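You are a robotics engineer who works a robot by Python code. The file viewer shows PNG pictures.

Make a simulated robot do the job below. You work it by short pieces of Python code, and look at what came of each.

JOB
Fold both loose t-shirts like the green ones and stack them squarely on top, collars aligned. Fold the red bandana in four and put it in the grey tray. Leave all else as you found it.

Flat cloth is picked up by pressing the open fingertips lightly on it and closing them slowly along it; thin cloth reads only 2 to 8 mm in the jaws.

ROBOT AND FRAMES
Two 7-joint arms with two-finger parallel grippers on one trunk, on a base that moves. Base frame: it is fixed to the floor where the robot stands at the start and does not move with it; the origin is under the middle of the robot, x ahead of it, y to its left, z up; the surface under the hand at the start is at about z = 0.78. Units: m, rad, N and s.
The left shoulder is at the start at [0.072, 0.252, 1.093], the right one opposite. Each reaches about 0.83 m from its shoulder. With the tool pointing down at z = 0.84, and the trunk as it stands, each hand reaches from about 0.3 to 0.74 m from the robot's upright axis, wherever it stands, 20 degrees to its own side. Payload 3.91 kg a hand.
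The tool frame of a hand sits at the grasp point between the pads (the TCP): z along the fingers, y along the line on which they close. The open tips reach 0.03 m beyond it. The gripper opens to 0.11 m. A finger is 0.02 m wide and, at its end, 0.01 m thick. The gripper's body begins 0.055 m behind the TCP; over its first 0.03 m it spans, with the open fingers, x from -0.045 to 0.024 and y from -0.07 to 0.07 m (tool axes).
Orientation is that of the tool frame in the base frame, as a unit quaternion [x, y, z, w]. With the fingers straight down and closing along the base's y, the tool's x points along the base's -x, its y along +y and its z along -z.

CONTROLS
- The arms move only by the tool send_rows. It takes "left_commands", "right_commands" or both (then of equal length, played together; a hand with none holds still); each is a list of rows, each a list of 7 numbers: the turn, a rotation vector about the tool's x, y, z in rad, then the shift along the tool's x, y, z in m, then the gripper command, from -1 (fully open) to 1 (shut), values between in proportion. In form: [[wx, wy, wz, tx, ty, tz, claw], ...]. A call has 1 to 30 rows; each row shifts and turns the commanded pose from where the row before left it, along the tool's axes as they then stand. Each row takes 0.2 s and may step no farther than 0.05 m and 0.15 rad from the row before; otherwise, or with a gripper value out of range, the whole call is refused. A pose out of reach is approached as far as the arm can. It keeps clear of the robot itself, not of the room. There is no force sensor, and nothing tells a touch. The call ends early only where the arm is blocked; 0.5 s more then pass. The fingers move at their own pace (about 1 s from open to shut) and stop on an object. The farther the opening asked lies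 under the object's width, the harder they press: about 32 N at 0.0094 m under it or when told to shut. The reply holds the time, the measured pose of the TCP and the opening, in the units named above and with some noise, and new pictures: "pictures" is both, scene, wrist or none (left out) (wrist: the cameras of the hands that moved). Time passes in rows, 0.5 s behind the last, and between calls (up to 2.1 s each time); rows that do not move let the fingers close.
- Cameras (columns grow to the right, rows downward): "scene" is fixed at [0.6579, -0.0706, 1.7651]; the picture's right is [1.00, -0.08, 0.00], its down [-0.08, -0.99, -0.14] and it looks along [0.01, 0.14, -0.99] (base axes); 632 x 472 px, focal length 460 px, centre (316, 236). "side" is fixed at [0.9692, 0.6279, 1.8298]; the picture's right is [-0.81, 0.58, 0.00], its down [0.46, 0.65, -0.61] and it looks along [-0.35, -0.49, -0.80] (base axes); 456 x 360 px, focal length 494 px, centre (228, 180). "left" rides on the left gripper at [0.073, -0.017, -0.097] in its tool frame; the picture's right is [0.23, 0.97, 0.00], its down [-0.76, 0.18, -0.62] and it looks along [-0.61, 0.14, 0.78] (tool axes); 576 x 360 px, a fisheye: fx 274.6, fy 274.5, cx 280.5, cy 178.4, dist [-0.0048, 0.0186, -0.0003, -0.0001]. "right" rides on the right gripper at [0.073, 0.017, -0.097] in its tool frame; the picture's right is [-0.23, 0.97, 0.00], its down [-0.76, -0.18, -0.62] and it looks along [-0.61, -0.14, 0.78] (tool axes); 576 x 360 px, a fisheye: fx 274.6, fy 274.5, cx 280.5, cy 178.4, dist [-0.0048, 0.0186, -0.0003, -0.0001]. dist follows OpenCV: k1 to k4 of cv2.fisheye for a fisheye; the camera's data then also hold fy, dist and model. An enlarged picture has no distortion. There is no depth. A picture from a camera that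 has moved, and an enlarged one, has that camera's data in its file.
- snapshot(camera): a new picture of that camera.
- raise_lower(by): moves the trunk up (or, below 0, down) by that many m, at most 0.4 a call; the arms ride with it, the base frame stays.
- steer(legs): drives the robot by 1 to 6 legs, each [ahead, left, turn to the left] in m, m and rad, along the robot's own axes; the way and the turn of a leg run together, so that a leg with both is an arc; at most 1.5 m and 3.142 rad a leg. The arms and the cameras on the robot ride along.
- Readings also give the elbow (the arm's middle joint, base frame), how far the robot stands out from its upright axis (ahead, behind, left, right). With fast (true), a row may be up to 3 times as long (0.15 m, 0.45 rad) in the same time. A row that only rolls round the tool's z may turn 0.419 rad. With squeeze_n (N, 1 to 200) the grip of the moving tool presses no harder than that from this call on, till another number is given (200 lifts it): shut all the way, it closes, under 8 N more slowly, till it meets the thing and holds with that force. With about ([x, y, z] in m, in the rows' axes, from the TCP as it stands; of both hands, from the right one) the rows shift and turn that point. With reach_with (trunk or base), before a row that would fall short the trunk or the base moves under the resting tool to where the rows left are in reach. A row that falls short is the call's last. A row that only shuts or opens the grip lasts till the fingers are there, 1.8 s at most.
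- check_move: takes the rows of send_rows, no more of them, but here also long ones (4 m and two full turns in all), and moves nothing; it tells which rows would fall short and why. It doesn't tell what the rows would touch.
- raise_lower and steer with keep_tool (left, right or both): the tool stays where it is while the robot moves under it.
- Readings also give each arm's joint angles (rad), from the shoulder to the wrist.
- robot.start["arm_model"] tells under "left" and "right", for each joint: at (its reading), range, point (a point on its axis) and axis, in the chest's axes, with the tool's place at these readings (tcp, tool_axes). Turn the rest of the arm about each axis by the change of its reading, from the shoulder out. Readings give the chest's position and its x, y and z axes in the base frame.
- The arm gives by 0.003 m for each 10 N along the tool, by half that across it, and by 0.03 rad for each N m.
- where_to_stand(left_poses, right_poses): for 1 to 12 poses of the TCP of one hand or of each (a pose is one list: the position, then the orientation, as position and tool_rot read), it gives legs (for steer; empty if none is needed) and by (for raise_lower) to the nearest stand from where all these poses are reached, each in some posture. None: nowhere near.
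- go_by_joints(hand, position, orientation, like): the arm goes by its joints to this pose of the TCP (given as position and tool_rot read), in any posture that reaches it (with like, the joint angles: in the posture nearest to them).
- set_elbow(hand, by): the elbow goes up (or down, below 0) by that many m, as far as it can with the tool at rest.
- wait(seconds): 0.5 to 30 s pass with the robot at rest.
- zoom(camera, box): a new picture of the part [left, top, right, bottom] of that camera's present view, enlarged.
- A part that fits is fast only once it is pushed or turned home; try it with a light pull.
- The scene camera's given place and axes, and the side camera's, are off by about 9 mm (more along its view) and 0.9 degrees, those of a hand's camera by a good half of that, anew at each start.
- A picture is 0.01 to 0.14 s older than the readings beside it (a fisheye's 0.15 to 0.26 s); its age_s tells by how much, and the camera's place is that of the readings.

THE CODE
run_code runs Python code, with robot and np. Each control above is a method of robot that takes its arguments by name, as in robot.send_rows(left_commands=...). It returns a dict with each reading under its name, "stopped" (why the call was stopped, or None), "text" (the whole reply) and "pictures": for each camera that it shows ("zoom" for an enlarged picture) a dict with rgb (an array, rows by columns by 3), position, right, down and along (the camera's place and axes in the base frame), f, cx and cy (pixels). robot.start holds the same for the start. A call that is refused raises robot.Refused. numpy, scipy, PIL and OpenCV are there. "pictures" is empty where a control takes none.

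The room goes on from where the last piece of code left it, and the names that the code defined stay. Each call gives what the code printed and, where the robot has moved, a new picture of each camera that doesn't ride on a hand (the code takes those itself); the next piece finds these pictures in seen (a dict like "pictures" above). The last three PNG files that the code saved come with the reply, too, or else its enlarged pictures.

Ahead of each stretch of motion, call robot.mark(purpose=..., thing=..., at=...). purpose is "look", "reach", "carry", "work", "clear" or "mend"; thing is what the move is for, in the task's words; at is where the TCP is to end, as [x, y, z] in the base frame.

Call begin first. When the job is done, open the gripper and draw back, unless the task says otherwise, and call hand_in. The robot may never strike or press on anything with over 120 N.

Request:
begin()

```text
The code runs in /workdir/runs/start0.
time_s: 0.0
left_position: [0.3791, 0.2117, 0.99]
left_tool_rot: [-0.004, 1.0, 0.0, 0.0]
left_finger_gap: 0.11
left_joint angles: [1.824, 0.826, -0.937, 2.285, 1.712, -2.016, 1.436]
left_elbow: [0.3111, 0.48, 1.0439]
right_position: [0.2928, -0.0661, 0.9879]
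right_tool_rot: [0.0, 1.0, -0.003, -0.003]
right_finger_gap: 0.11
right_joint angles: [1.908, 0.298, -1.086, 2.351, 1.756, -2.005, 2.051]
right_elbow: [0.395, -0.3241, 1.0452]
trunk travel left (down, up): [-0.357, 0.157]
robot x, y, heading: [-0.0002, 0.0008, -0.002]
stands out: [0.46, 0.3, 0.56, 0.4]
chest position: [0.0547, 0.0001, 1.1031]
chest axes: [[0.8637, 0.0, -0.504], [0.0, 1.0, 0.0], [0.504, 0.0, 0.8637]]
at 0 s; pictures: scene, side
```

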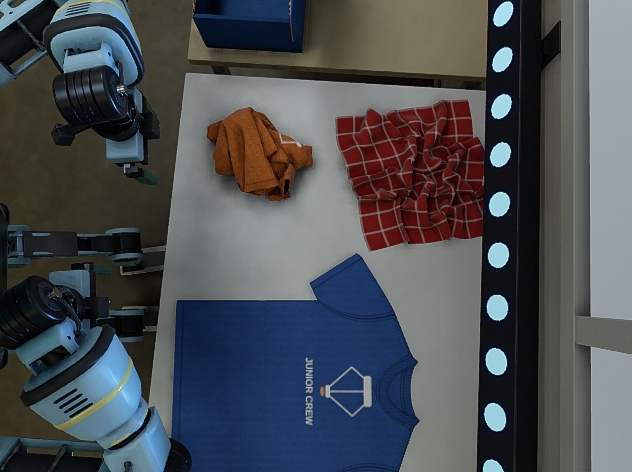

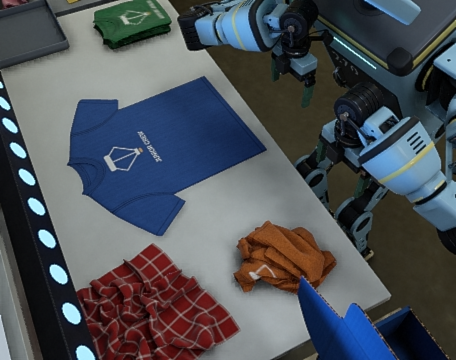

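```python
from PIL import Image
import cv2, json
print(robot.start.keys())
for k,v in robot.start.items():
    if k not in('pictures','text'): print(k, v)
for c,p in robot.start['pictures'].items():
    print(c,{k:v for k,v in p.items() if k!='rgb'})
def save(p,name):
    Image.fromarray(p['rgb'] if isinstance(p,dict) else p).save(name)
z=robot.zoom(camera='side',box=[0,0,228,180]); save(z['pictures']['zoom'],'z1.png')
print({k:v for k,v in z['pictures']['zoom'].items() if k!='rgb'}, z['pictures']['zoom']['rgb'].shape)
l=robot.snapshot(camera='left'); save(l['pictures']['left'],'l.png')
r=robot.snapshot(camera='right'); save(r['pictures']['right'],'r.png')
print({k:v for k,v in r['pictures']['right'].items() if k!='rgb'})
```

```text
dict_keys(['stopped', 'text', 'time_s', 'left_position', 'left_tool_rot', 'left_finger_gap', 'left_joint angles', 'left_elbow', 'right_position', 'right_tool_rot', 'right_finger_gap', 'right_joint angles', 'right_elbow', 'trunk travel left (down, up)', 'robot x, y, heading', 'stands out', 'chest position', 'chest axes', 'pictures', 'arm_model'])
stopped None
time_s 0.0
left_position [0.3791, 0.2117, 0.99]
left_tool_rot [-0.004, 1.0, 0.0, 0.0]
left_finger_gap 0.11
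left_joint angles [1.824, 0.826, -0.937, 2.285, 1.712, -2.016, 1.436]
left_elbow [0.3111, 0.48, 1.0439]
right_position [0.2928, -0.0661, 0.9879]
right_tool_rot [0.0, 1.0, -0.003, -0.003]
right_finger_gap 0.11
right_joint angles [1.908, 0.298, -1.086, 2.351, 1.756, -2.005, 2.051]
right_elbow [0.395, -0.3241, 1.0452]
trunk travel left (down, up) [-0.357, 0.157]
robot x, y, heading [-0.0002, 0.0008, -0.002]
stands out [0.46, 0.3, 0.56, 0.4]
chest position [0.0547, 0.0001, 1.1031]
chest axes [[0.8637, 0.0, -0.504], [0.0, 1.0, 0.0], [0.504, 0.0, 0.8637]]
arm_model {'left': {'at': [1.82387, 0.82606, -0.93654, 2.28394, 1.71252, -2.01586, 1.4371], 'range': [[-1.15192, 2.96706], [-0.40143, 2.56563], [-2.56563, 2.56563], [0.03491, 2.51327], [-2.86234, 2.86234], [-2.00713, 2.00713], [-3.00197, 3.00197]], 'point': [[0.02, 0.182, 0.0], [0.02, 0.252, 0.0], [0.0855, 0.3254, 0.0169], [0.2512, 0.4803, 0.0781], [0.2638, 0.3984, 0.1389], [0.2413, 0.2116, 0.2298], [0.269, 0.2117, 0.1823]], 'axis': [[0.0, -1.0, 0.0], [-0.2504, 0.0, 0.9682], [-0.6562, -0.7352, -0.1697], [0.6234, -0.4016, -0.6708], [0.1078, 0.8939, -0.435], [-0.8547, -0.1401, -0.4998], [-0.5047, -0.0006, 0.8633]], 'slides': [False, False, False, False, False, False, False], 'tcp': [0.3372, 0.2118, 0.0658], 'tool_axes': [[-0.8632, -0.007, -0.5047], [-0.0063, 1.0, -0.003], [0.5047, 0.0006, -0.8633]]}, 'right': {'at': [1.9073, 0.29793, -1.08525, 2.35166, 1.75615, -2.00556, 2.05076], 'range': [[-1.15192, 2.96706], [-0.40143, 2.56563], [-2.56563, 2.56563], [0.03491, 2.51327], [-2.86234, 2.86234], [-2.00713, 2.00713], [-3.00197, 3.00197]], 'point': [[0.02, -0.182, 0.0], [0.02, -0.252, 0.0], [0.1101, -0.2813, 0.0315], [0.323, -0.3243, 0.1208], [0.2881, -0.2334, 0.1536], [0.1689, -0.0648, 0.1852], [0.1963, -0.0652, 0.1375]], 'axis': [[0.0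, -1.0, 0.0], [0.3302, 0.0, -0.9439], [0.9023, -0.2936, 0.3157], [-0.4214, -0.4461, 0.7896], [-0.5705, 0.8072, 0.1516], [0.7705, 0.4622, 0.4389], [0.4981, -0.007, -0.8671]], 'slides': [False, False, False, False, False, False, False], 'tcp': [0.2635, -0.0661, 0.0205], 'tool_axes': [[-0.8671, -0.0005, -0.4981], [0.003, 1.0, -0.0063], [0.4981, -0.007, -0.8671]]}}
scene {'position': array([ 0.6579, -0.0706,  1.7651]), 'right': array([ 0.9969, -0.0788,  0.    ]), 'down': array([-0.0781, -0.9873, -0.1381]), 'along': array([ 0.0109,  0.1377, -0.9904]), 'f': 459.6, 'cx': 316.0, 'cy': 236.0, 'age_s': 0.09}
right {'position': array([ 0.2211, -0.048 ,  1.0856]), 'right': array([ 0.2284,  0.9735, -0.0082]), 'down': array([ 0.765 , -0.1743,  0.6201]), 'along': array([ 0.6022, -0.1479, -0.7845]), 'f': 274.6, 'cx': 280.5, 'cy': 178.4, 'fy': 274.5, 'dist': array([-0.0048,  0.0186, -0.0003, -0.0001]), 'model': 'fisheye', 'age_s': 0.174}
left {'position': array([0.3061, 0.1946, 1.0882]), 'right': array([-2.324e-01,  9.726e-01, -1.000e-04]), 'down': array([0.7595, 0.1815, 0.6246]), 'along': array([ 0.6076,  0.1451, -0.781 ]), 'f': 274.6, 'cx': 280.5, 'cy': 178.4, 'fy': 274.5, 'dist': array([-0.0048,  0.0186, -0.0003, -0.0001]), 'model': 'fisheye', 'age_s': 0.216}
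side {'position': array([0.9692, 0.6279, 1.8298]), 'right': array([-0.8145,  0.5802,  0.    ]), 'down': array([ 0.4618,  0.6483, -0.6053]), 'along': array([-0.3512, -0.493 , -0.796 ]), 'f': 494.5, 'cx': 228.0, 'cy': 180.0, 'age_s': 0.097}
{'position': array([0.9692, 0.6279, 1.8298]), 'right': array([-0.8145,  0.5802,  0.    ]), 'down': array([ 0.4618,  0.6483, -0.6053]), 'along': array([-0.3512, -0.493 , -0.796 ]), 'f': 989.1, 'cx': 456.0, 'cy': 360.0, 'age_s': 0.097} (360, 456, 3)
{'position': array([ 0.2211, -0.048 ,  1.0856]), 'right': array([ 0.2284,  0.9735, -0.0082]), 'down': array([ 0.765 , -0.1743,  0.6201]), 'along': array([ 0.6022, -0.1479, -0.7845]), 'f': 274.6, 'cx': 280.5, 'cy': 178.4, 'fy': 274.5, 'dist': array([-0.0048,  0.0186, -0.0003, -0.0001]), 'model': 'fisheye', 'age_s': 0.174}
at 0 s; pictures: z1.png, l.png, r.png
```

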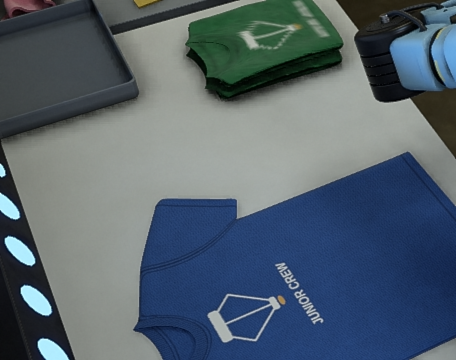

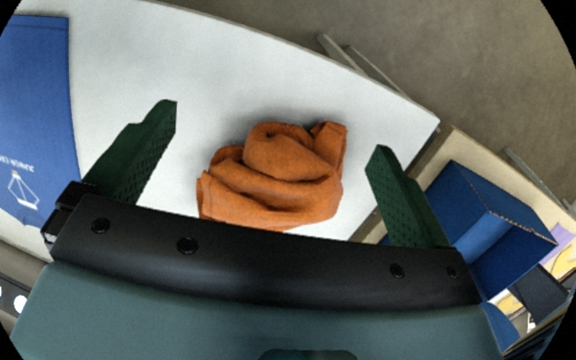

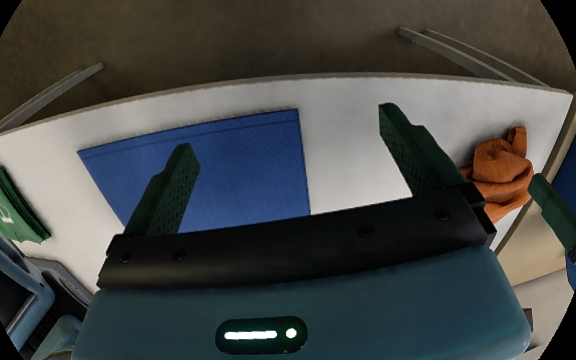

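```python
z=robot.zoom(camera='side',box=[85,0,185,70]); save(z['pictures']['zoom'],'z1.png'); zg=z['pictures']['zoom']
z=robot.zoom(camera='scene',box=[190,90,350,210]); save(z['pictures']['zoom'],'z2.png')
z=robot.zoom(camera='scene',box=[310,85,530,260]); save(z['pictures']['zoom'],'z3.png')
```

```text
at 0 s; pictures: z1.png, z2.png, z3.png
```

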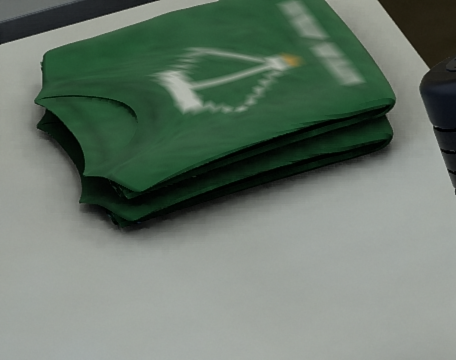

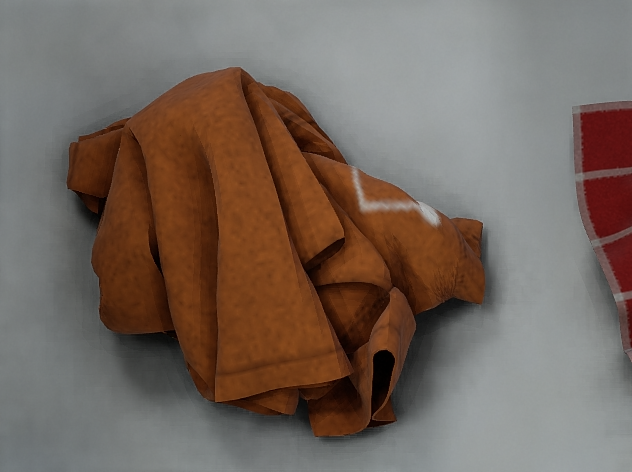

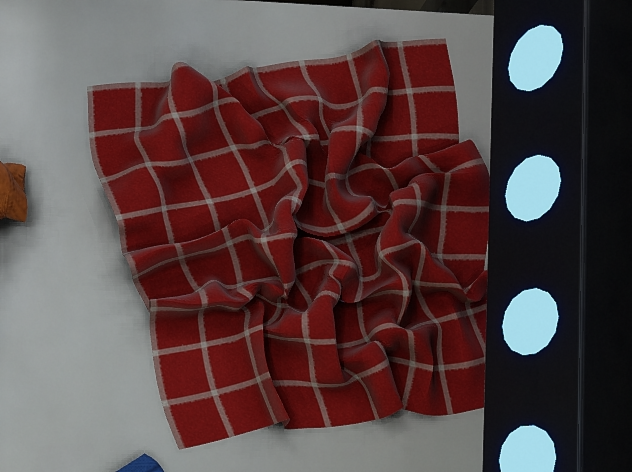

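```python
from scipy.spatial.transform import Rotation as Rot
ZT=0.78
def ray(p,u,v):
    if p.get('model')=='fisheye':
        K=np.array([[p['f'],0,p['cx']],[0,p['fy'],p['cy']],[0,0,1.]])
        xy=cv2.fisheye.undistortPoints(np.array([[[u,v]]],float),K,np.array(p['dist'],float))[0,0]
    else: xy=[(u-p['cx'])/p['f'],(v-p['cy'])/p['f']]
    d=np.array(p['along'])+xy[0]*np.array(p['right'])+xy[1]*np.array(p['down'])
    return np.array(p['position']),d/np.linalg.norm(d)
def px2w(p,u,v,z=None):
    z=ZT if z is None else z
    o,d=ray(p,u,v); return o+d*(z-o[2])/d[2]
def w2px(p,P):
    P=np.asarray(P,float); q=P-np.array(p['position'])
    x=q@np.array(p['right']);y=q@np.array(p['down']);z=q@np.array(p['along'])
    if p.get('model')=='fisheye':
        r=np.hypot(x,y)+1e-12; th=np.arctan2(r,z); k=p['dist']
        td=th*(1+k[0]*th**2+k[1]*th**4+k[2]*th**6+k[3]*th**8)
        return np.stack([p['cx']+p['f']*td*x/r,p['cy']+p['fy']*td*y/r],-1)
    return np.stack([p['cx']+p['f']*x/z,p['cy']+p['f']*y/z],-1)
def ortho(p,xr,yr,res=0.002,z=None,grid=0.1):
    # picture: x up, y left
    z=ZT if z is None else z
    xs=np.arange(xr[1],xr[0],-res); ys=np.arange(yr[1],yr[0],-res)
    X,Y=np.meshgrid(xs,ys,indexing='ij')
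    uv=w2px(p,np.stack([X,Y,np.full_like(X,z)],-1)).astype(np.float32)
    im=cv2.remap(np.ascontiguousarray(p['rgb']),uv[...,0],uv[...,1],cv2.INTER_CUBIC)
    if grid:
        ov=im.copy()
        for x in np.arange(np.ceil(xr[0]/grid)*grid,xr[1],grid):
            r=int(round((xr[1]-x)/res)); cv2.line(ov,(0,r),(im.shape[1],r),(255,255,0),1)
        for y in np.arange(np.ceil(yr[0]/grid)*grid,yr[1],grid):
            c=int(round((yr[1]-y)/res)); cv2.line(ov,(c,0),(c,im.shape[0]),(255,255,0),1)
        im=cv2.addWeighted(im,0.7,ov,0.3,0)
        for x in np.arange(np.ceil(xr[0]/grid)*grid,xr[1],grid):
            r=int(round((xr[1]-x)/res)); cv2.putText(im,'%.2f'%x,(2,r-2),0,0.4,(255,255,0),1)
        for y in np.arange(np.ceil(yr[0]/grid)*grid,yr[1],grid):
            c=int(round((yr[1]-y)/res)); cv2.putText(im,'%.2f'%y,(c+2,12),0,0.4,(255,255,0),1)
    return im
S=robot.start['pictures']
save(ortho(S['scene'],(0.2,1.3),(-1.3,0.7)),'o1.png')
save(ortho(S['side'],(0.2,1.3),(-1.3,0.7)),'o2.png')
```

```text
at 0 s; pictures: o1.png, o2.png
```

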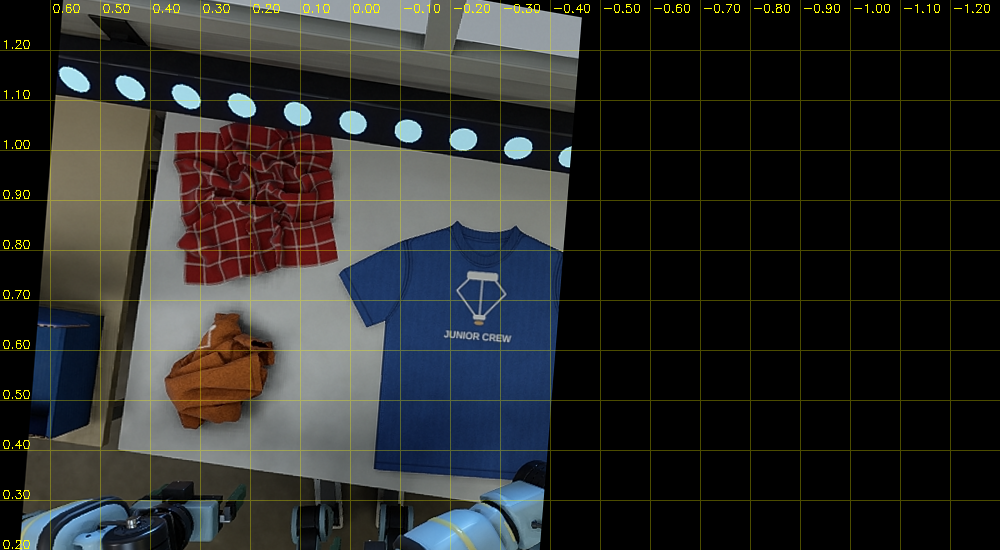

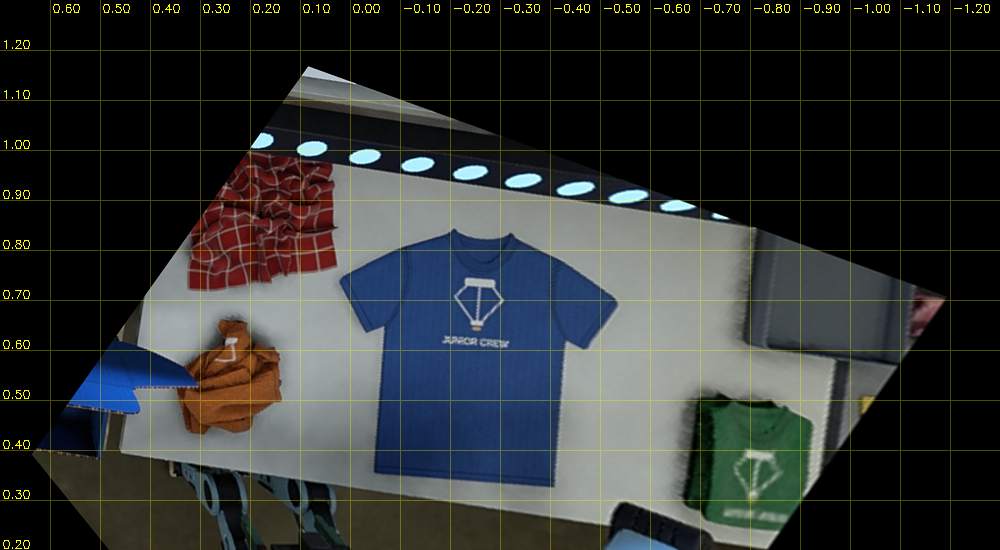

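```python
import time
def Z(cam,box,name=None):
    p=robot.zoom(camera=cam,box=box)['pictures']['zoom']
    if name: save(p,name)
    return p
def hires(cam,n=3):
    # mosaic of enlarged tiles -> one large pinhole picture
    b=robot.snapshot(camera=cam)['pictures'][cam]; H,W=b['rgb'].shape[:2]
    out=np.zeros((H*n,W*n,3),np.uint8)
    for i in range(n):
        for j in range(n):
            box=[j*W/n,i*H/n,(j+1)*W/n,(i+1)*H/n]
            p=robot.zoom(camera=cam,box=box)['pictures']['zoom']
            s=b['f']*n/p['f']
            M=np.array([[s,0,b['cx']*n-s*p['cx']],[0,s,b['cy']*n-s*p['cy']]])
            w=cv2.warpAffine(p['rgb'],M,(W*n,H*n),flags=cv2.INTER_LINEAR,borderMode=cv2.BORDER_REPLICATE)
            out[i*H:(i+1)*H,j*W:(j+1)*W]=w[i*H:(i+1)*H,j*W:(j+1)*W]
    q=dict(b); q.update(rgb=out,f=b['f']*n,cx=b['cx']*n,cy=b['cy']*n); return q
t=time.time()
HS=hires('scene',2); HD=hires('side',3); print(time.time()-t)
save(HS,'hs.png'); save(HD,'hd.png')
```

```text
13.852782487869263
at 0 s; pictures: hs.png, hd.png
```

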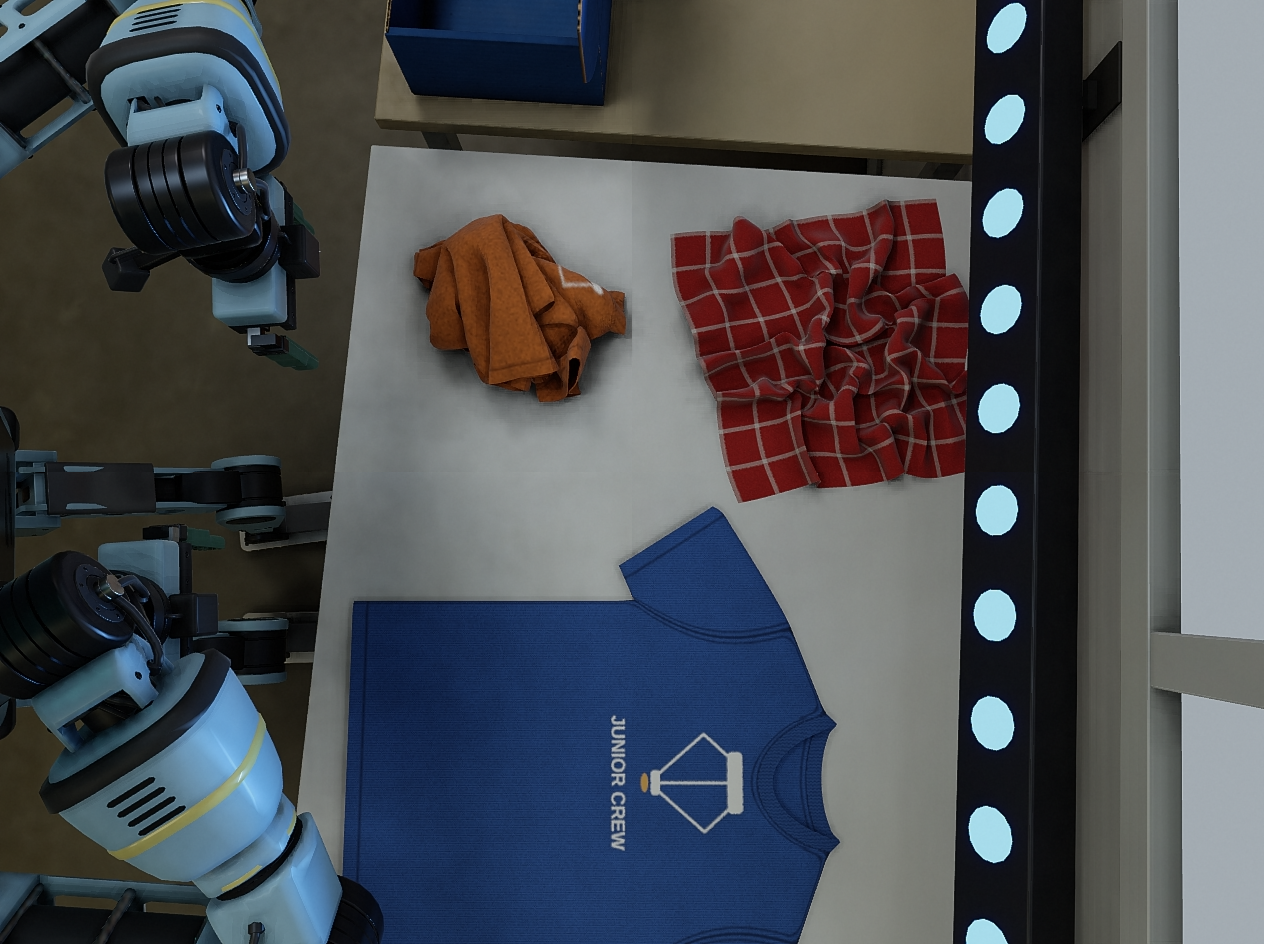

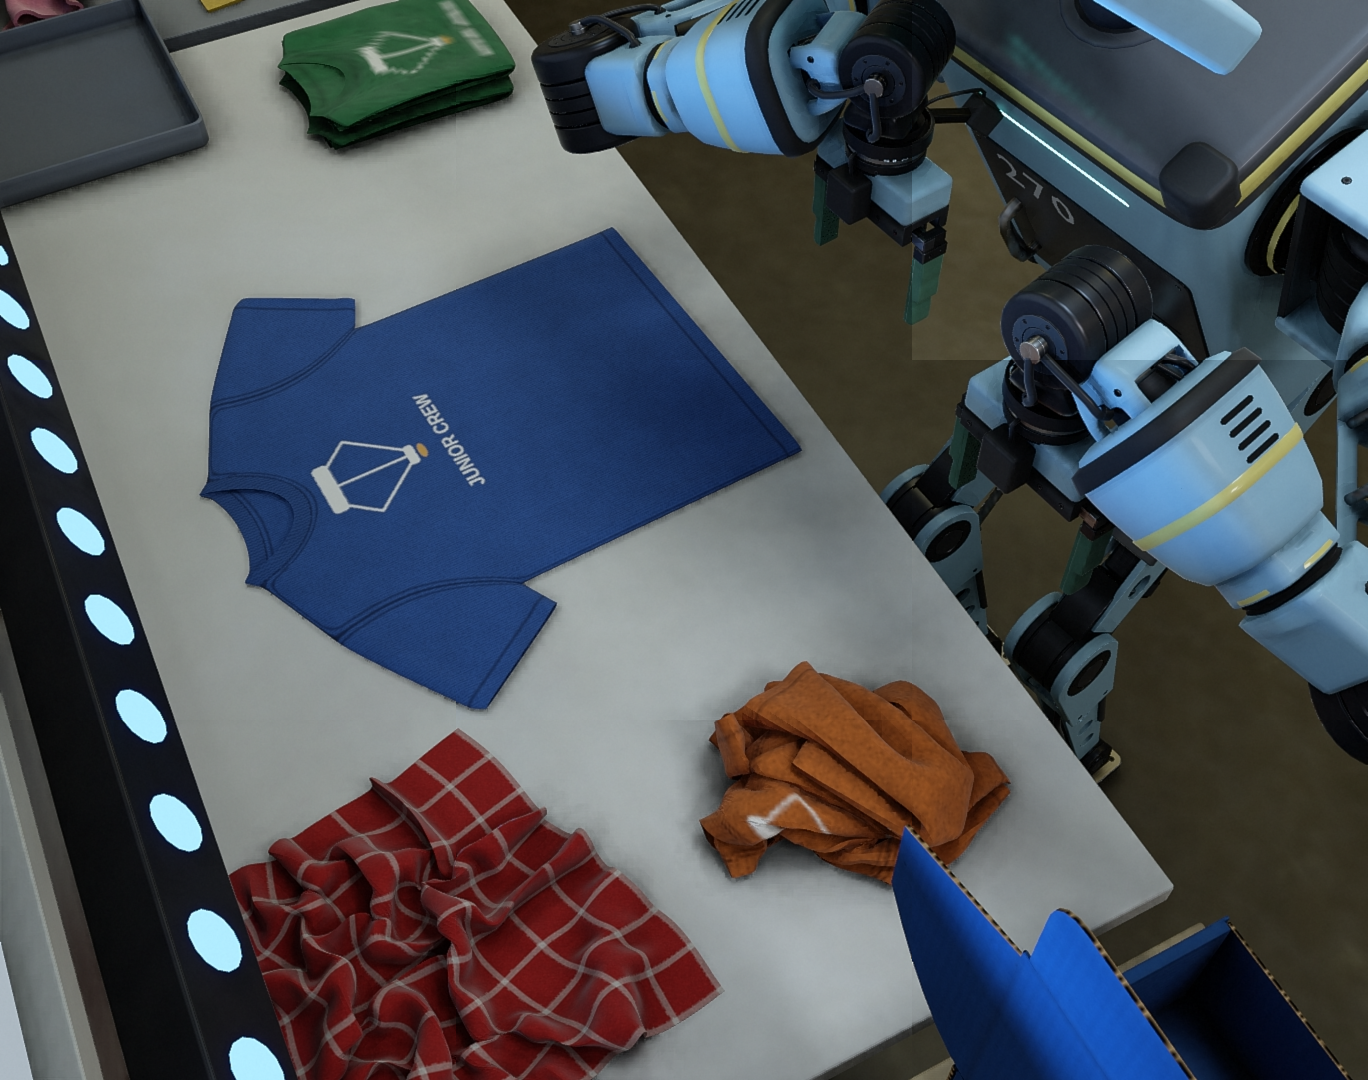

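```python
def tri(obs):
    A=np.zeros((3,3));b=np.zeros(3)
    for p,u,v in obs:
        o,d=ray(p,u,v); M=np.eye(3)-np.outer(d,d); A+=M;b+=M@o
    X=np.linalg.solve(A,b)
    e=[np.linalg.norm(np.cross(X-ray(p,u,v)[0],ray(p,u,v)[1])) for p,u,v in obs]
    return X,np.round(e,4)
np.set_printoptions(precision=4,suppress=True,linewidth=150)
pts={'tc':((372,146),(1173,886)),'hemL':((354,602),(801,450)),'slU':((716,507),(484,711)),'slL':((619,566),(556,604)),'pitL':((632,600),(526,581)),'colL':((836,724),(248,583)),'colR':((839,843),(201,494)),'bR':((741,502),(458,729)),'bL':((672,235),(721,991))}
for k,(a,b) in pts.items(): print(k,*tri([(HS,*a),(HD,*b)]))
for a in [(999,408),(997,510),(995,615),(992,722)]:
    for b in [(214,940),(175,822),(141,716),(109,618),(80,531),(54,450)]:
        X,e=tri([(HS,*a),(HD,*b)])
        if e[0]<0.015: print(a,b,X,e)
L0=l['pictures']['left'];R0=r['pictures']['right']
save(cv2.resize(L0['rgb'],None,fx=2,fy=2,interpolation=cv2.INTER_CUBIC),'l.png')
save(cv2.resize(R0['rgb'],None,fx=2,fy=2,interpolation=cv2.INTER_CUBIC),'r.png')
```

```text
tc [0.4031 0.4599 0.7886] [0.0025 0.0025]
hemL [ 0.3588 -0.0476  0.7771] [0.0042 0.0042]
slU [0.7486 0.0243 0.7833] [0.0077 0.0077]
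slL [ 0.6417 -0.0311  0.7817] [0.0058 0.0058]
pitL [ 0.6513 -0.0673  0.7821] [0.0073 0.0073]
colL [ 0.8506 -0.21    0.7804] [0.01 0.01]
colR [ 0.8414 -0.3284  0.7784] [0.0097 0.0097]
bR [0.7751 0.0275 0.7855] [0.0081 0.0081]
bL [0.7292 0.3279 0.792 ] [0.0051 0.0051]
(999, 408) (175, 822) [0.9918 0.077  0.9556] [0.0083 0.0083]
(999, 408) (141, 716) [0.9678 0.0577 1.0395] [0.0034 0.0034]
(999, 408) (109, 618) [0.9479 0.0419 1.1103] [0.0133 0.0133]
(997, 510) (141, 716) [ 0.9785 -0.0134  0.9523] [0.0089 0.0089]
(997, 510) (109, 618) [ 0.9557 -0.024   1.038 ] [0.0033 0.0033]
(997, 510) (80, 531) [ 0.9376 -0.0319  1.1071] [0.0131 0.0131]
(995, 615) (109, 618) [ 0.9648 -0.1044  0.9511] [0.0091 0.0091]
(995, 615) (80, 531) [ 0.9442 -0.1058  1.0345] [0.003 0.003]
(995, 615) (54, 450) [ 0.9267 -0.1063  1.1048] [0.0127 0.0127]
(992, 722) (80, 531) [ 0.9515 -0.1948  0.9481] [0.0088 0.0088]
(992, 722) (54, 450) [ 0.9317 -0.1872  1.0327] [0.0031 0.0031]
at 0 s; pictures: l.png, r.png
```

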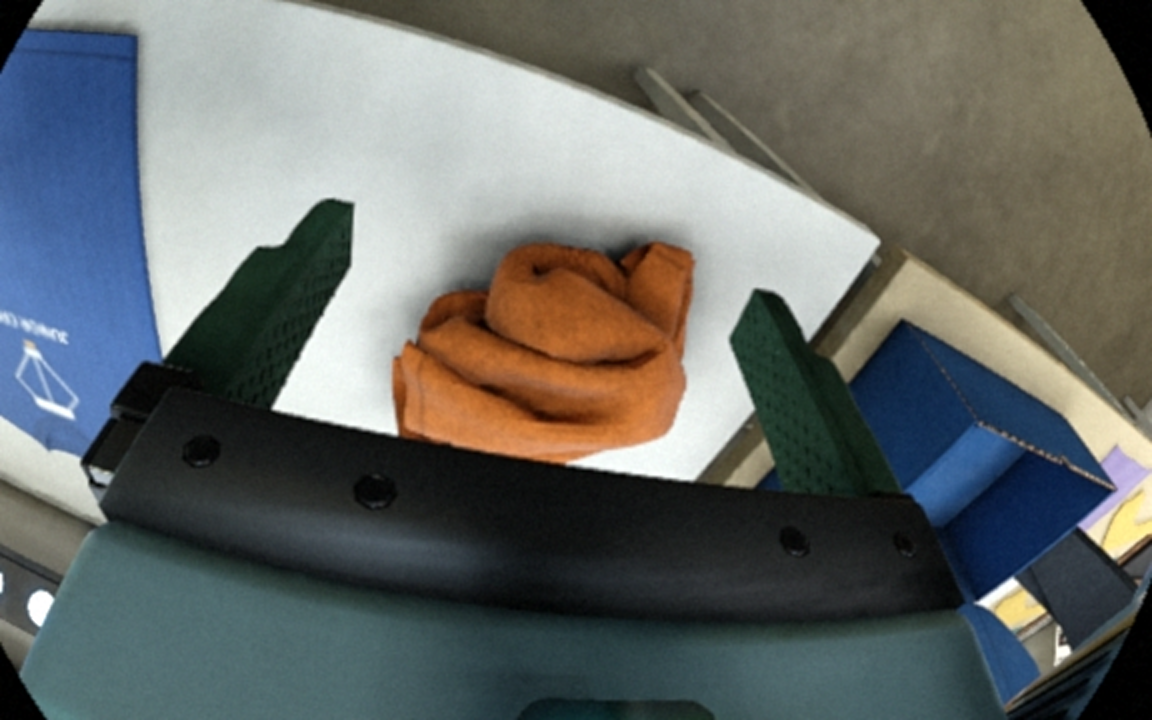

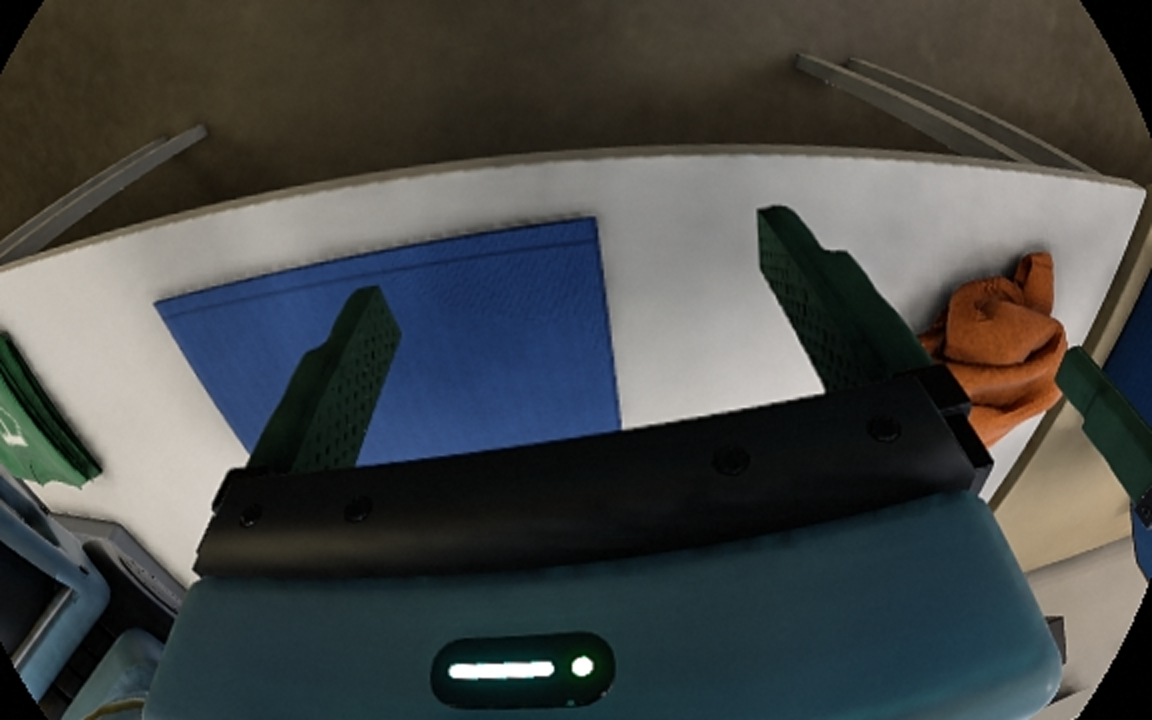

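```python
def mark_img(p,P,col=(255,0,0),im=None,r=3):
    im=p['rgb'].copy() if im is None else im
    for q in np.atleast_2d(P):
        u,v=w2px(p,q)
        if abs(u)<1e4 and abs(v)<1e4: cv2.circle(im,(int(round(u)),int(round(v))),r,col,-1)
    return im
def tipc(st,h):
    R=Rot.from_quat(st[h+'_tool_rot']).as_matrix();p=np.array(st[h+'_position']);g=st[h+'_finger_gap']/2
    return np.array([p+R@np.array([x,s*(g+y),0.03]) for s in(-1,1) for x in(-.01,.01) for y in (0,.01)])
T=np.vstack([tipc(robot.start,'left'),tipc(robot.start,'right')])
a=Z('scene',[110,145,215,224]); b=Z('scene',[50,230,155,309]); c=Z('side',[255,55,331,115])
def up(im,s): return cv2.resize(im,None,fx=s,fy=s,interpolation=cv2.INTER_CUBIC)
g=lambda im:np.clip((im/255.)**0.6*255,0,255).astype(np.uint8)
save(np.hstack([g(mark_img(a,T,r=1)),g(mark_img(b,T,r=1))]),'z1.png'); save(up(g(mark_img(c,T,r=1)),2),'z2.png')
za,zb,zc=a,b,c
print(w2px(a,T[:4]),w2px(b,T[12:]),w2px(c,T[8:])*2)
```

```text
[[283.9019 236.6046]
 [285.2077 268.9558]
 [217.3505 242.2363]
 [218.5456 274.6063]] [[366.2068 311.4036]
 [365.7052 277.2875]
 [297.5829 316.7972]
 [297.2035 282.6572]] [[171.2344 283.4852]
 [142.9345 258.335 ]
 [242.7292 247.5914]
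 [214.3125 222.7082]
 [497.1984 573.1704]
 [528.2331 600.751 ]
 [569.9577 534.1302]
 [601.1049 561.4043]]
at 0 s; pictures: z1.png, z2.png
```

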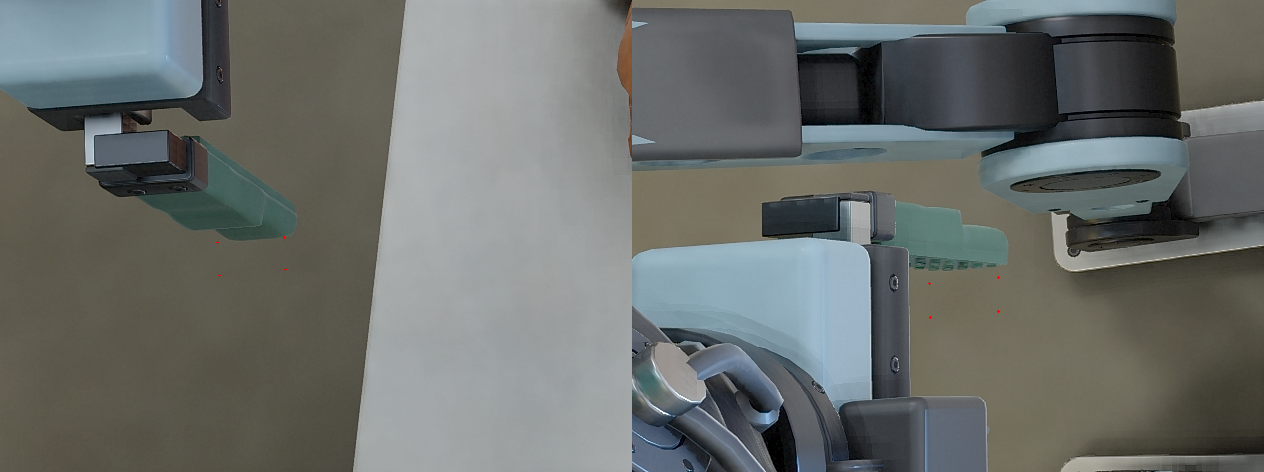

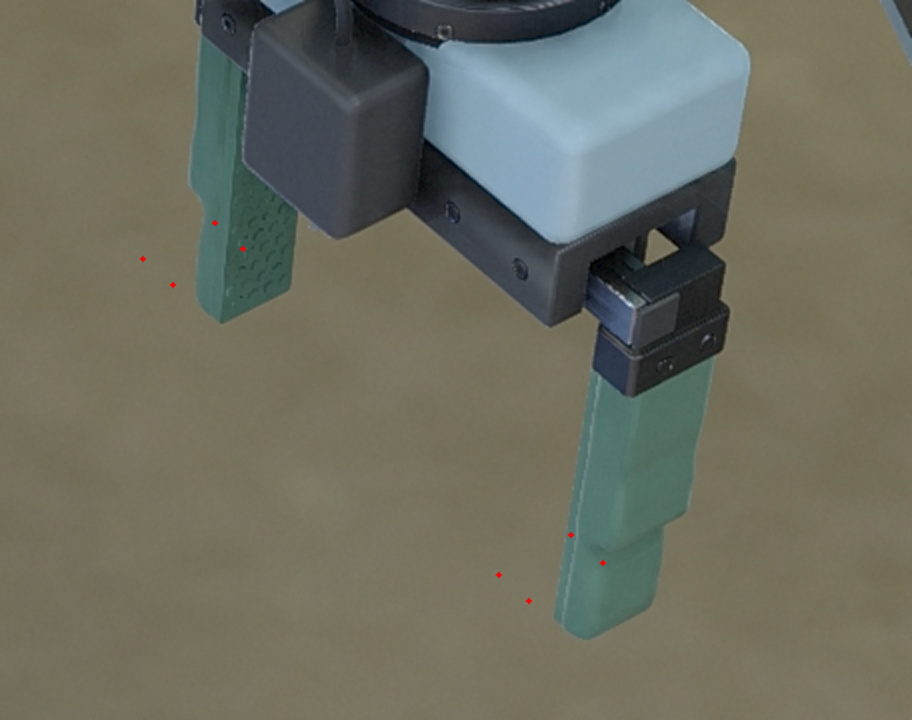

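```python
from scipy.optimize import least_squares
def corr(p,x,frame='cam'):
    # x: rotvec (in camera axes), shift (in camera axes)
    B=np.array([p['right'],p['down'],p['along']]).T
    B2=B@Rot.from_rotvec(x[:3]).as_matrix()
    q=dict(p); q['right'],q['down'],q['along']=B2.T; q['position']=np.array(p['position'])+B@x[3:6]; return q
TL=tipc(robot.start,'left');TR=tipc(robot.start,'right')
# tipc order: s(-,+), x(-,+), y(inner,outer)
known=[('scene',za,TL[1],(296,235),'l'),('scene',za,TL[3],(230,240),'l'),
('scene',zb,TR[4],(376,264),'r'),('scene',zb,TR[5],(374,231),'r'),
('side',zc,TR[0],(111,161.5),'r'),('side',zc,TR[2],(145.5,144.5),'r'),('side',zc,TR[4],(277,307.5),'r'),('side',zc,TR[5],(292.5,320.5),'r'),('side',zc,TR[7],(327,302.5),'r')]
h=lambda u,v:((u-.5)/2,(v-.5)/2)
own=[('left',L0,TL[2],h(354,203)),('left',L0,TL[0],h(352,265)),('left',L0,TL[6],h(755,290)),('left',L0,TL[4],h(729,341)),
('right',R0,TR[2],h(379,286)),('right',R0,TR[0],h(401,333)),('right',R0,TR[6],h(757,210)),('right',R0,TR[4],h(760,268))]
for c_,p,X,uv in own: print(c_,w2px(p,X),uv)
obs={k:[('scene',HS,a),('side',HD,b)] for k,(a,b) in pts.items()}
obs['tc']+=[('left',L0,h(880,241)),('right',R0,h(1146,190))]
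obs['hemL']+=[('left',L0,h(137,35)),('right',R0,h(596,216))]
obs['hemR']=[('side',HD,(612,228)),('right',R0,h(154,303))]
obs['knob']=[('scene',HS,(644,782)),('side',HD,(423,450)),('left',L0,h(31,344))]
lamp=[[('scene',HS,(999,408)),('side',HD,(141,716))],[('scene',HS,(997,510)),('side',HD,(109,618))],[('scene',HS,(992,722)),('side',HD,(54,450))]]
names=list(obs); cams=['scene','side','left','right']
def unpack(x):
    C={c:x[6*i:6*i+6] for i,c in enumerate(cams)}; zt=x[24]; off={'l':x[25:28],'r':x[28:31]}
    P=x[31:31+2*len(names)].reshape(-1,2); Lp=x[31+2*len(names):].reshape(-1,3); return C,zt,off,P,Lp
def res(x):
    C,zt,off,P,Lp=unpack(x); r=[]
    def cam(c,p):
        q=corr(p,C[c])
        if c in('left','right'): q['position']=q['position']+off[c[0]]
        return q
    for c in cams:
        s=1 if c in('scene','side') else .55
        r+=list(C[c][:3]/(0.01*s))+list(C[c][3:]/(np.array([.006,.006,.009])*s))
    r+=list(off['l']/.002)+list(off['r']/.002)+[(zt-.78)/.006]
    for c,p,X,uv,hh in known: r+=list((w2px(cam(c,p),X+off[hh])-uv)/4)
    for c,p,X,uv in own: r+=list((w2px(corr(p,C[c]),X)-uv)/2.5)
    for k,xy in zip(names,P):
        X=np.r_[xy,zt+(0 if k=='tc' else .004)]
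        for c,p,uv in obs[k]: r+=list((w2px(cam(c,p),X)-uv)/(1.5 if c in('scene','side') else 1.0))
    for ob,X in zip(lamp,Lp):
        for c,p,uv in ob: r+=list((w2px(cam(c,p),X)-uv)/1.5)
    return np.array(r)
x0=np.r_[np.zeros(24),.78,np.zeros(6),np.concatenate([px2w(obs[k][0][1],*obs[k][0][2])[:2] for k in names]),[.96,.05,1.03,.95,-.02,1.03,.93,-.19,1.03]]
sol=least_squares(res,x0,loss='soft_l1'); C,zt,off,P,Lp=unpack(sol.x)
print(C,zt,off,Lp,sep='\n'); print(dict(zip(names,P))); print(np.round(res(sol.x),1))
```

```text
left [181.3185 103.9784] (176.75, 101.25)
left [180.0475 136.2649] (175.75, 132.25)
left [378.1647 144.1308] (377.25, 144.75)
left [364.8554 171.3447] (364.25, 170.25)
right [181.1501 144.6582] (189.25, 142.75)
right [194.709 171.956] (200.25, 166.25)
right [378.9861 103.4846] (378.25, 104.75)
right [380.4747 136.08  ] (379.75, 133.75)
{'scene': array([-0.0051, -0.0348,  0.0069,  0.0279,  0.0099,  0.0043]), 'side': array([ 0.0057, -0.0202,  0.0046,  0.0152, -0.0036,  0.0042]), 'left': array([0.0033, 0.0008, 0.0018, 0.0012, 0.0009, 0.0024]), 'right': array([-0.0053,  0.0001,  0.0003, -0.0023,  0.0021, -0.0085])}
0.7775366081537336
{'l': array([ 0.0003, -0.0007, -0.0012]), 'r': array([-0.0001,  0.0015,  0.0022])}
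[[ 0.9688  0.0415  1.038 ]
 [ 0.9568 -0.0386  1.0405]
 [ 0.9303 -0.1966  1.0417]]
{'tc': array([0.3955, 0.4433]), 'hemL': array([ 0.3565, -0.0617]), 'slU': array([0.7441, 0.0082]), 'slL': array([ 0.6383, -0.0471]), 'pitL': array([ 0.6472, -0.0835]), 'colL': array([ 0.847 , -0.2258]), 'colR': array([ 0.8384, -0.3433]), 'bR': array([0.7698, 0.0109]), 'bL': array([0.7224, 0.3128]), 'hemR': array([ 0.3298, -0.4268]), 'knob': array([ 0.6468, -0.2695])}
[-0.5 -3.5  0.7  4.7  1.6  0.5  0.6 -2.   0.5  2.5 -0.6  0.5  0.6  0.1  0.3  0.4  0.3  0.5 -1.   0.   0.1 -0.7  0.6 -1.7  0.1 -0.3 -0.6 -0.1  0.7
  1.1 -0.4 -0.4 -0.2 -0.2  0.1  0.4  0.1  0.8 -0.   0.2 -0.1  0.6 -0.4 -0.4 -0.4 -0.3 -0.2  0.2 -0.8  0.2  0.4  0.2  1.2 -0.  -0.8 -0.2  0.1  0.2
 -0.5  0.8  0.5 -0.3 -0.8 -0.3 -0.1  0.6  5.4  0.5  0.   0.2 -0.1  0.9  0.5  1.2 -0.3  1.5 -0.4 -0.2  0.  -0.3  0.2 -2.1 -0.8 -1.6 -0.2 -0.6 -0.1
 -0.4  0.2 -1.8 -0.1 -0.9  0.3 -1.4 -0.6 -1.5 -0.2 -0.5 -0.  -0.4  0.1 -2.8 -0.5 -1.4 -0.  -2.7  0.2 -0.5  0.5  0.4  0.3 -0.5  0.6 -0.4  0.1 -0.6
  0.7  0.  -0.9  7.7  0.3  1.4 -0.   8.8  0.3  1.8  0.   8.   0.3  5.7  0. ]
at 0 s; pictures: none, as the robot has not moved
```

```python
lamp=[]
sol=least_squares(res,x0[:-9],loss='soft_l1'); C,zt,off,P,Lp=unpack(sol.x)
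print(C,zt,off,Lp,sep='\n'); print(dict(zip(names,P))); print(np.round(res(sol.x),1))
hs,hd=corr(HS,C['scene']),corr(HD,C['side'])
for a in [(999,408),(997,510),(992,722)]:
    for b in [(214,940),(175,822),(141,716),(109,618),(80,531),(54,450)]:
        X,e=tri([(hs,*a),(hd,*b)])
        if e[0]<0.01: print(a,b,X,e)
```

```text
{'scene': array([-0.0087, -0.0078, -0.0015, -0.0006,  0.0035,  0.0115]), 'side': array([ 0.0022, -0.0071,  0.001 , -0.0016, -0.0052, -0.0031]), 'left': array([0.0003, 0.0076, 0.0028, 0.0003, 0.0006, 0.0031]), 'right': array([-0.0019,  0.0016,  0.0005, -0.0025,  0.0022, -0.0078])}
0.7756100823845054
{'l': array([-0.0006, -0.0012, -0.0011]), 'r': array([0.0007, 0.0028, 0.002 ])}
[]
{'tc': array([0.3957, 0.4471]), 'hemL': array([ 0.3575, -0.0599]), 'slU': array([0.7455, 0.0112]), 'slL': array([ 0.6391, -0.0443]), 'pitL': array([ 0.6485, -0.0805]), 'colL': array([ 0.8484, -0.2217]), 'colR': array([ 0.8397, -0.3392]), 'bR': array([0.7718, 0.014 ]), 'bL': array([0.7247, 0.315 ]), 'hemR': array([ 0.3298, -0.4237]), 'knob': array([ 0.6476, -0.2657])}
[-0.9 -0.8 -0.2 -0.1  0.6  1.3  0.2 -0.7  0.1 -0.3 -0.9 -0.3  0.1  1.4  0.5  0.1  0.2  0.6 -0.3  0.3  0.1 -0.8  0.7 -1.6 -0.3 -0.6 -0.6  0.4  1.4
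  1.  -0.7  0.2 -0.4 -0.1 -0.3 -0.   0.5  0.3  0.2  0.3  0.1  0.6 -0.2 -0.3 -0.1 -0.3  0.1  0.2 -0.4 -0.1  0.2 -0.1  1.   0.  -1.  -0.2 -0.  -0.
 -0.3  0.6  0.8 -0.3 -0.7 -0.3  0.1  0.   0.3 -0.2 -0.1  0.3  0.1  0.8  0.1 -0.1 -0.   0.5 -0.1  0.2  0.2 -0.3  0.3 -0.2 -0.4 -0.3 -0.2  0.5  0.3
  0.5  0.  -0.5  0.2 -0.2  0.4 -0.5 -0.4 -0.5 -0.2 -0.  -0.1 -0.1 -0.1 -0.5 -0.1 -0.3  0.1  0.6 -0.2  0.2 -0.3  0.   0.2 -0.2  0.   0.2  0.5  0.1
  0.7  0.1 -0.6]
(999, 408) (175, 822) [0.9896 0.0646 0.9477] [0.0007 0.0007]
(997, 510) (141, 716) [ 0.9763 -0.0254  0.9469] [0.0004 0.0004]
(992, 722) (80, 531) [ 0.9495 -0.2053  0.9469] [0.001 0.001]
at 0 s; pictures: none, as the robot has not moved
```

```python
ZT=0.776
CAL=dict(C)
TH=np.radians(-8.45); RT=Rot.from_rotvec([0,0,TH]).as_matrix()   # table->base
def t2b(P): return np.asarray(P,float)@RT.T
def b2t(P): return np.asarray(P,float)@RT
def tcam(p,c):
    q=corr(p,CAL[c])
    for k in('position','right','down','along'): q[k]=b2t(q[k])
    q['name']=c
    return q
def snap(c): return tcam(robot.snapshot(camera=c)['pictures'][c],c)
def zoom(c,box): return tcam(robot.zoom(camera=c,box=[float(b) for b in box])['pictures']['zoom'],c)
hs,hd,l0,r0=tcam(HS,'scene'),tcam(HD,'side'),tcam(L0,'left'),tcam(R0,'right')
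for k,xy in zip(names,P): print(k,b2t(np.r_[xy,ZT]))
print('knees',tri([(hs,250,490),(hd,1068,650)]),tri([(hs,255,650),(hd,935,515)]))
print('table feet',px2w(r0,*h(798,58),0.02),px2w(l0,*h(642,70),0.02),px2w(r0,*h(204,130),0.02))
print('robot foot',px2w(hd,1115,765,0.02),px2w(hs,243,540,0.02),px2w(hs,330,510,0.02))
print('stack',tri([(hd,513,95),(r0,*h(8,335))]),tri([(hd,335,147),(r0,*h(103,470))]),tri([(hd,279,66),(r0,*h(42,485))]))
save(ortho(hd,(0.25,1.05),(-1.15,0.55),res=0.0013),'o1.png')
save(ortho(hd,(0.3,0.7),(-0.95,-0.55),res=0.0006,z=ZT+0.04,grid=0.05),'o2.png')
res_=robot.check_move(right_commands=[[0,0,0,-0.3,0,0,-1],[0,0,0.5,-0.2,0,0.1,-1]])
print(res_)
```

```text
tc [0.3257 0.5004 0.776 ]
hemL [ 0.3625 -0.0068  0.776 ]
slU [0.7357 0.1207 0.776 ]
slL [0.6387 0.0501 0.776 ]
pitL [0.6533 0.0157 0.776 ]
colL [ 0.8717 -0.0946  0.776 ]
colR [ 0.8804 -0.2121  0.776 ]
bR [0.7614 0.1273 0.776 ]
bL [0.6706 0.4181 0.776 ]
hemR [ 0.3884 -0.3707  0.776 ]
knob [ 0.6796 -0.1677  0.776 ]
knees (array([0.0797, 0.133 , 0.4267]), array([0.0053, 0.0053])) (array([ 0.1169, -0.0929,  0.4378]), array([0.0083, 0.0083]))
table feet [0.3593 0.4298 0.02  ] [0.3633 0.4465 0.02  ] [ 0.3653 -0.8344  0.02  ]
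robot foot [-0.1014  0.1362  0.02  ] [-0.0924  0.069   0.02  ] [0.0656 0.1371 0.02  ]
stack (array([ 0.3934, -0.6308,  0.7807]), array([0.0011, 0.0011])) (array([ 0.6082, -0.6351,  0.7792]), array([0.0019, 0.0019])) (array([ 0.6231, -0.7793,  0.8024]), array([0.0002, 0.0002]))
{'stopped': None, 'text': 'right hand would fall short: row 2 (row 2: the arm is stretched; short by 0.12 m and 0.262 rad; no clear posture reaches the last pose from here; it does with the base 0.2 m ahead and 0.0 to the left; with reach_with the robot looks for a place from which the rows are in reach)', 'right hand would fall short': 'row 2 (row 2: the arm is stretched; short by 0.12 m and 0.262 rad; no clear posture reaches the last pose from here; it does with the base 0.2 m ahead and 0.0 to the left; with reach_with the robot looks for a place from which the rows are in reach)', 'pictures': {}}
at 0 s; pictures: scene, side, o1.png, o2.png
```

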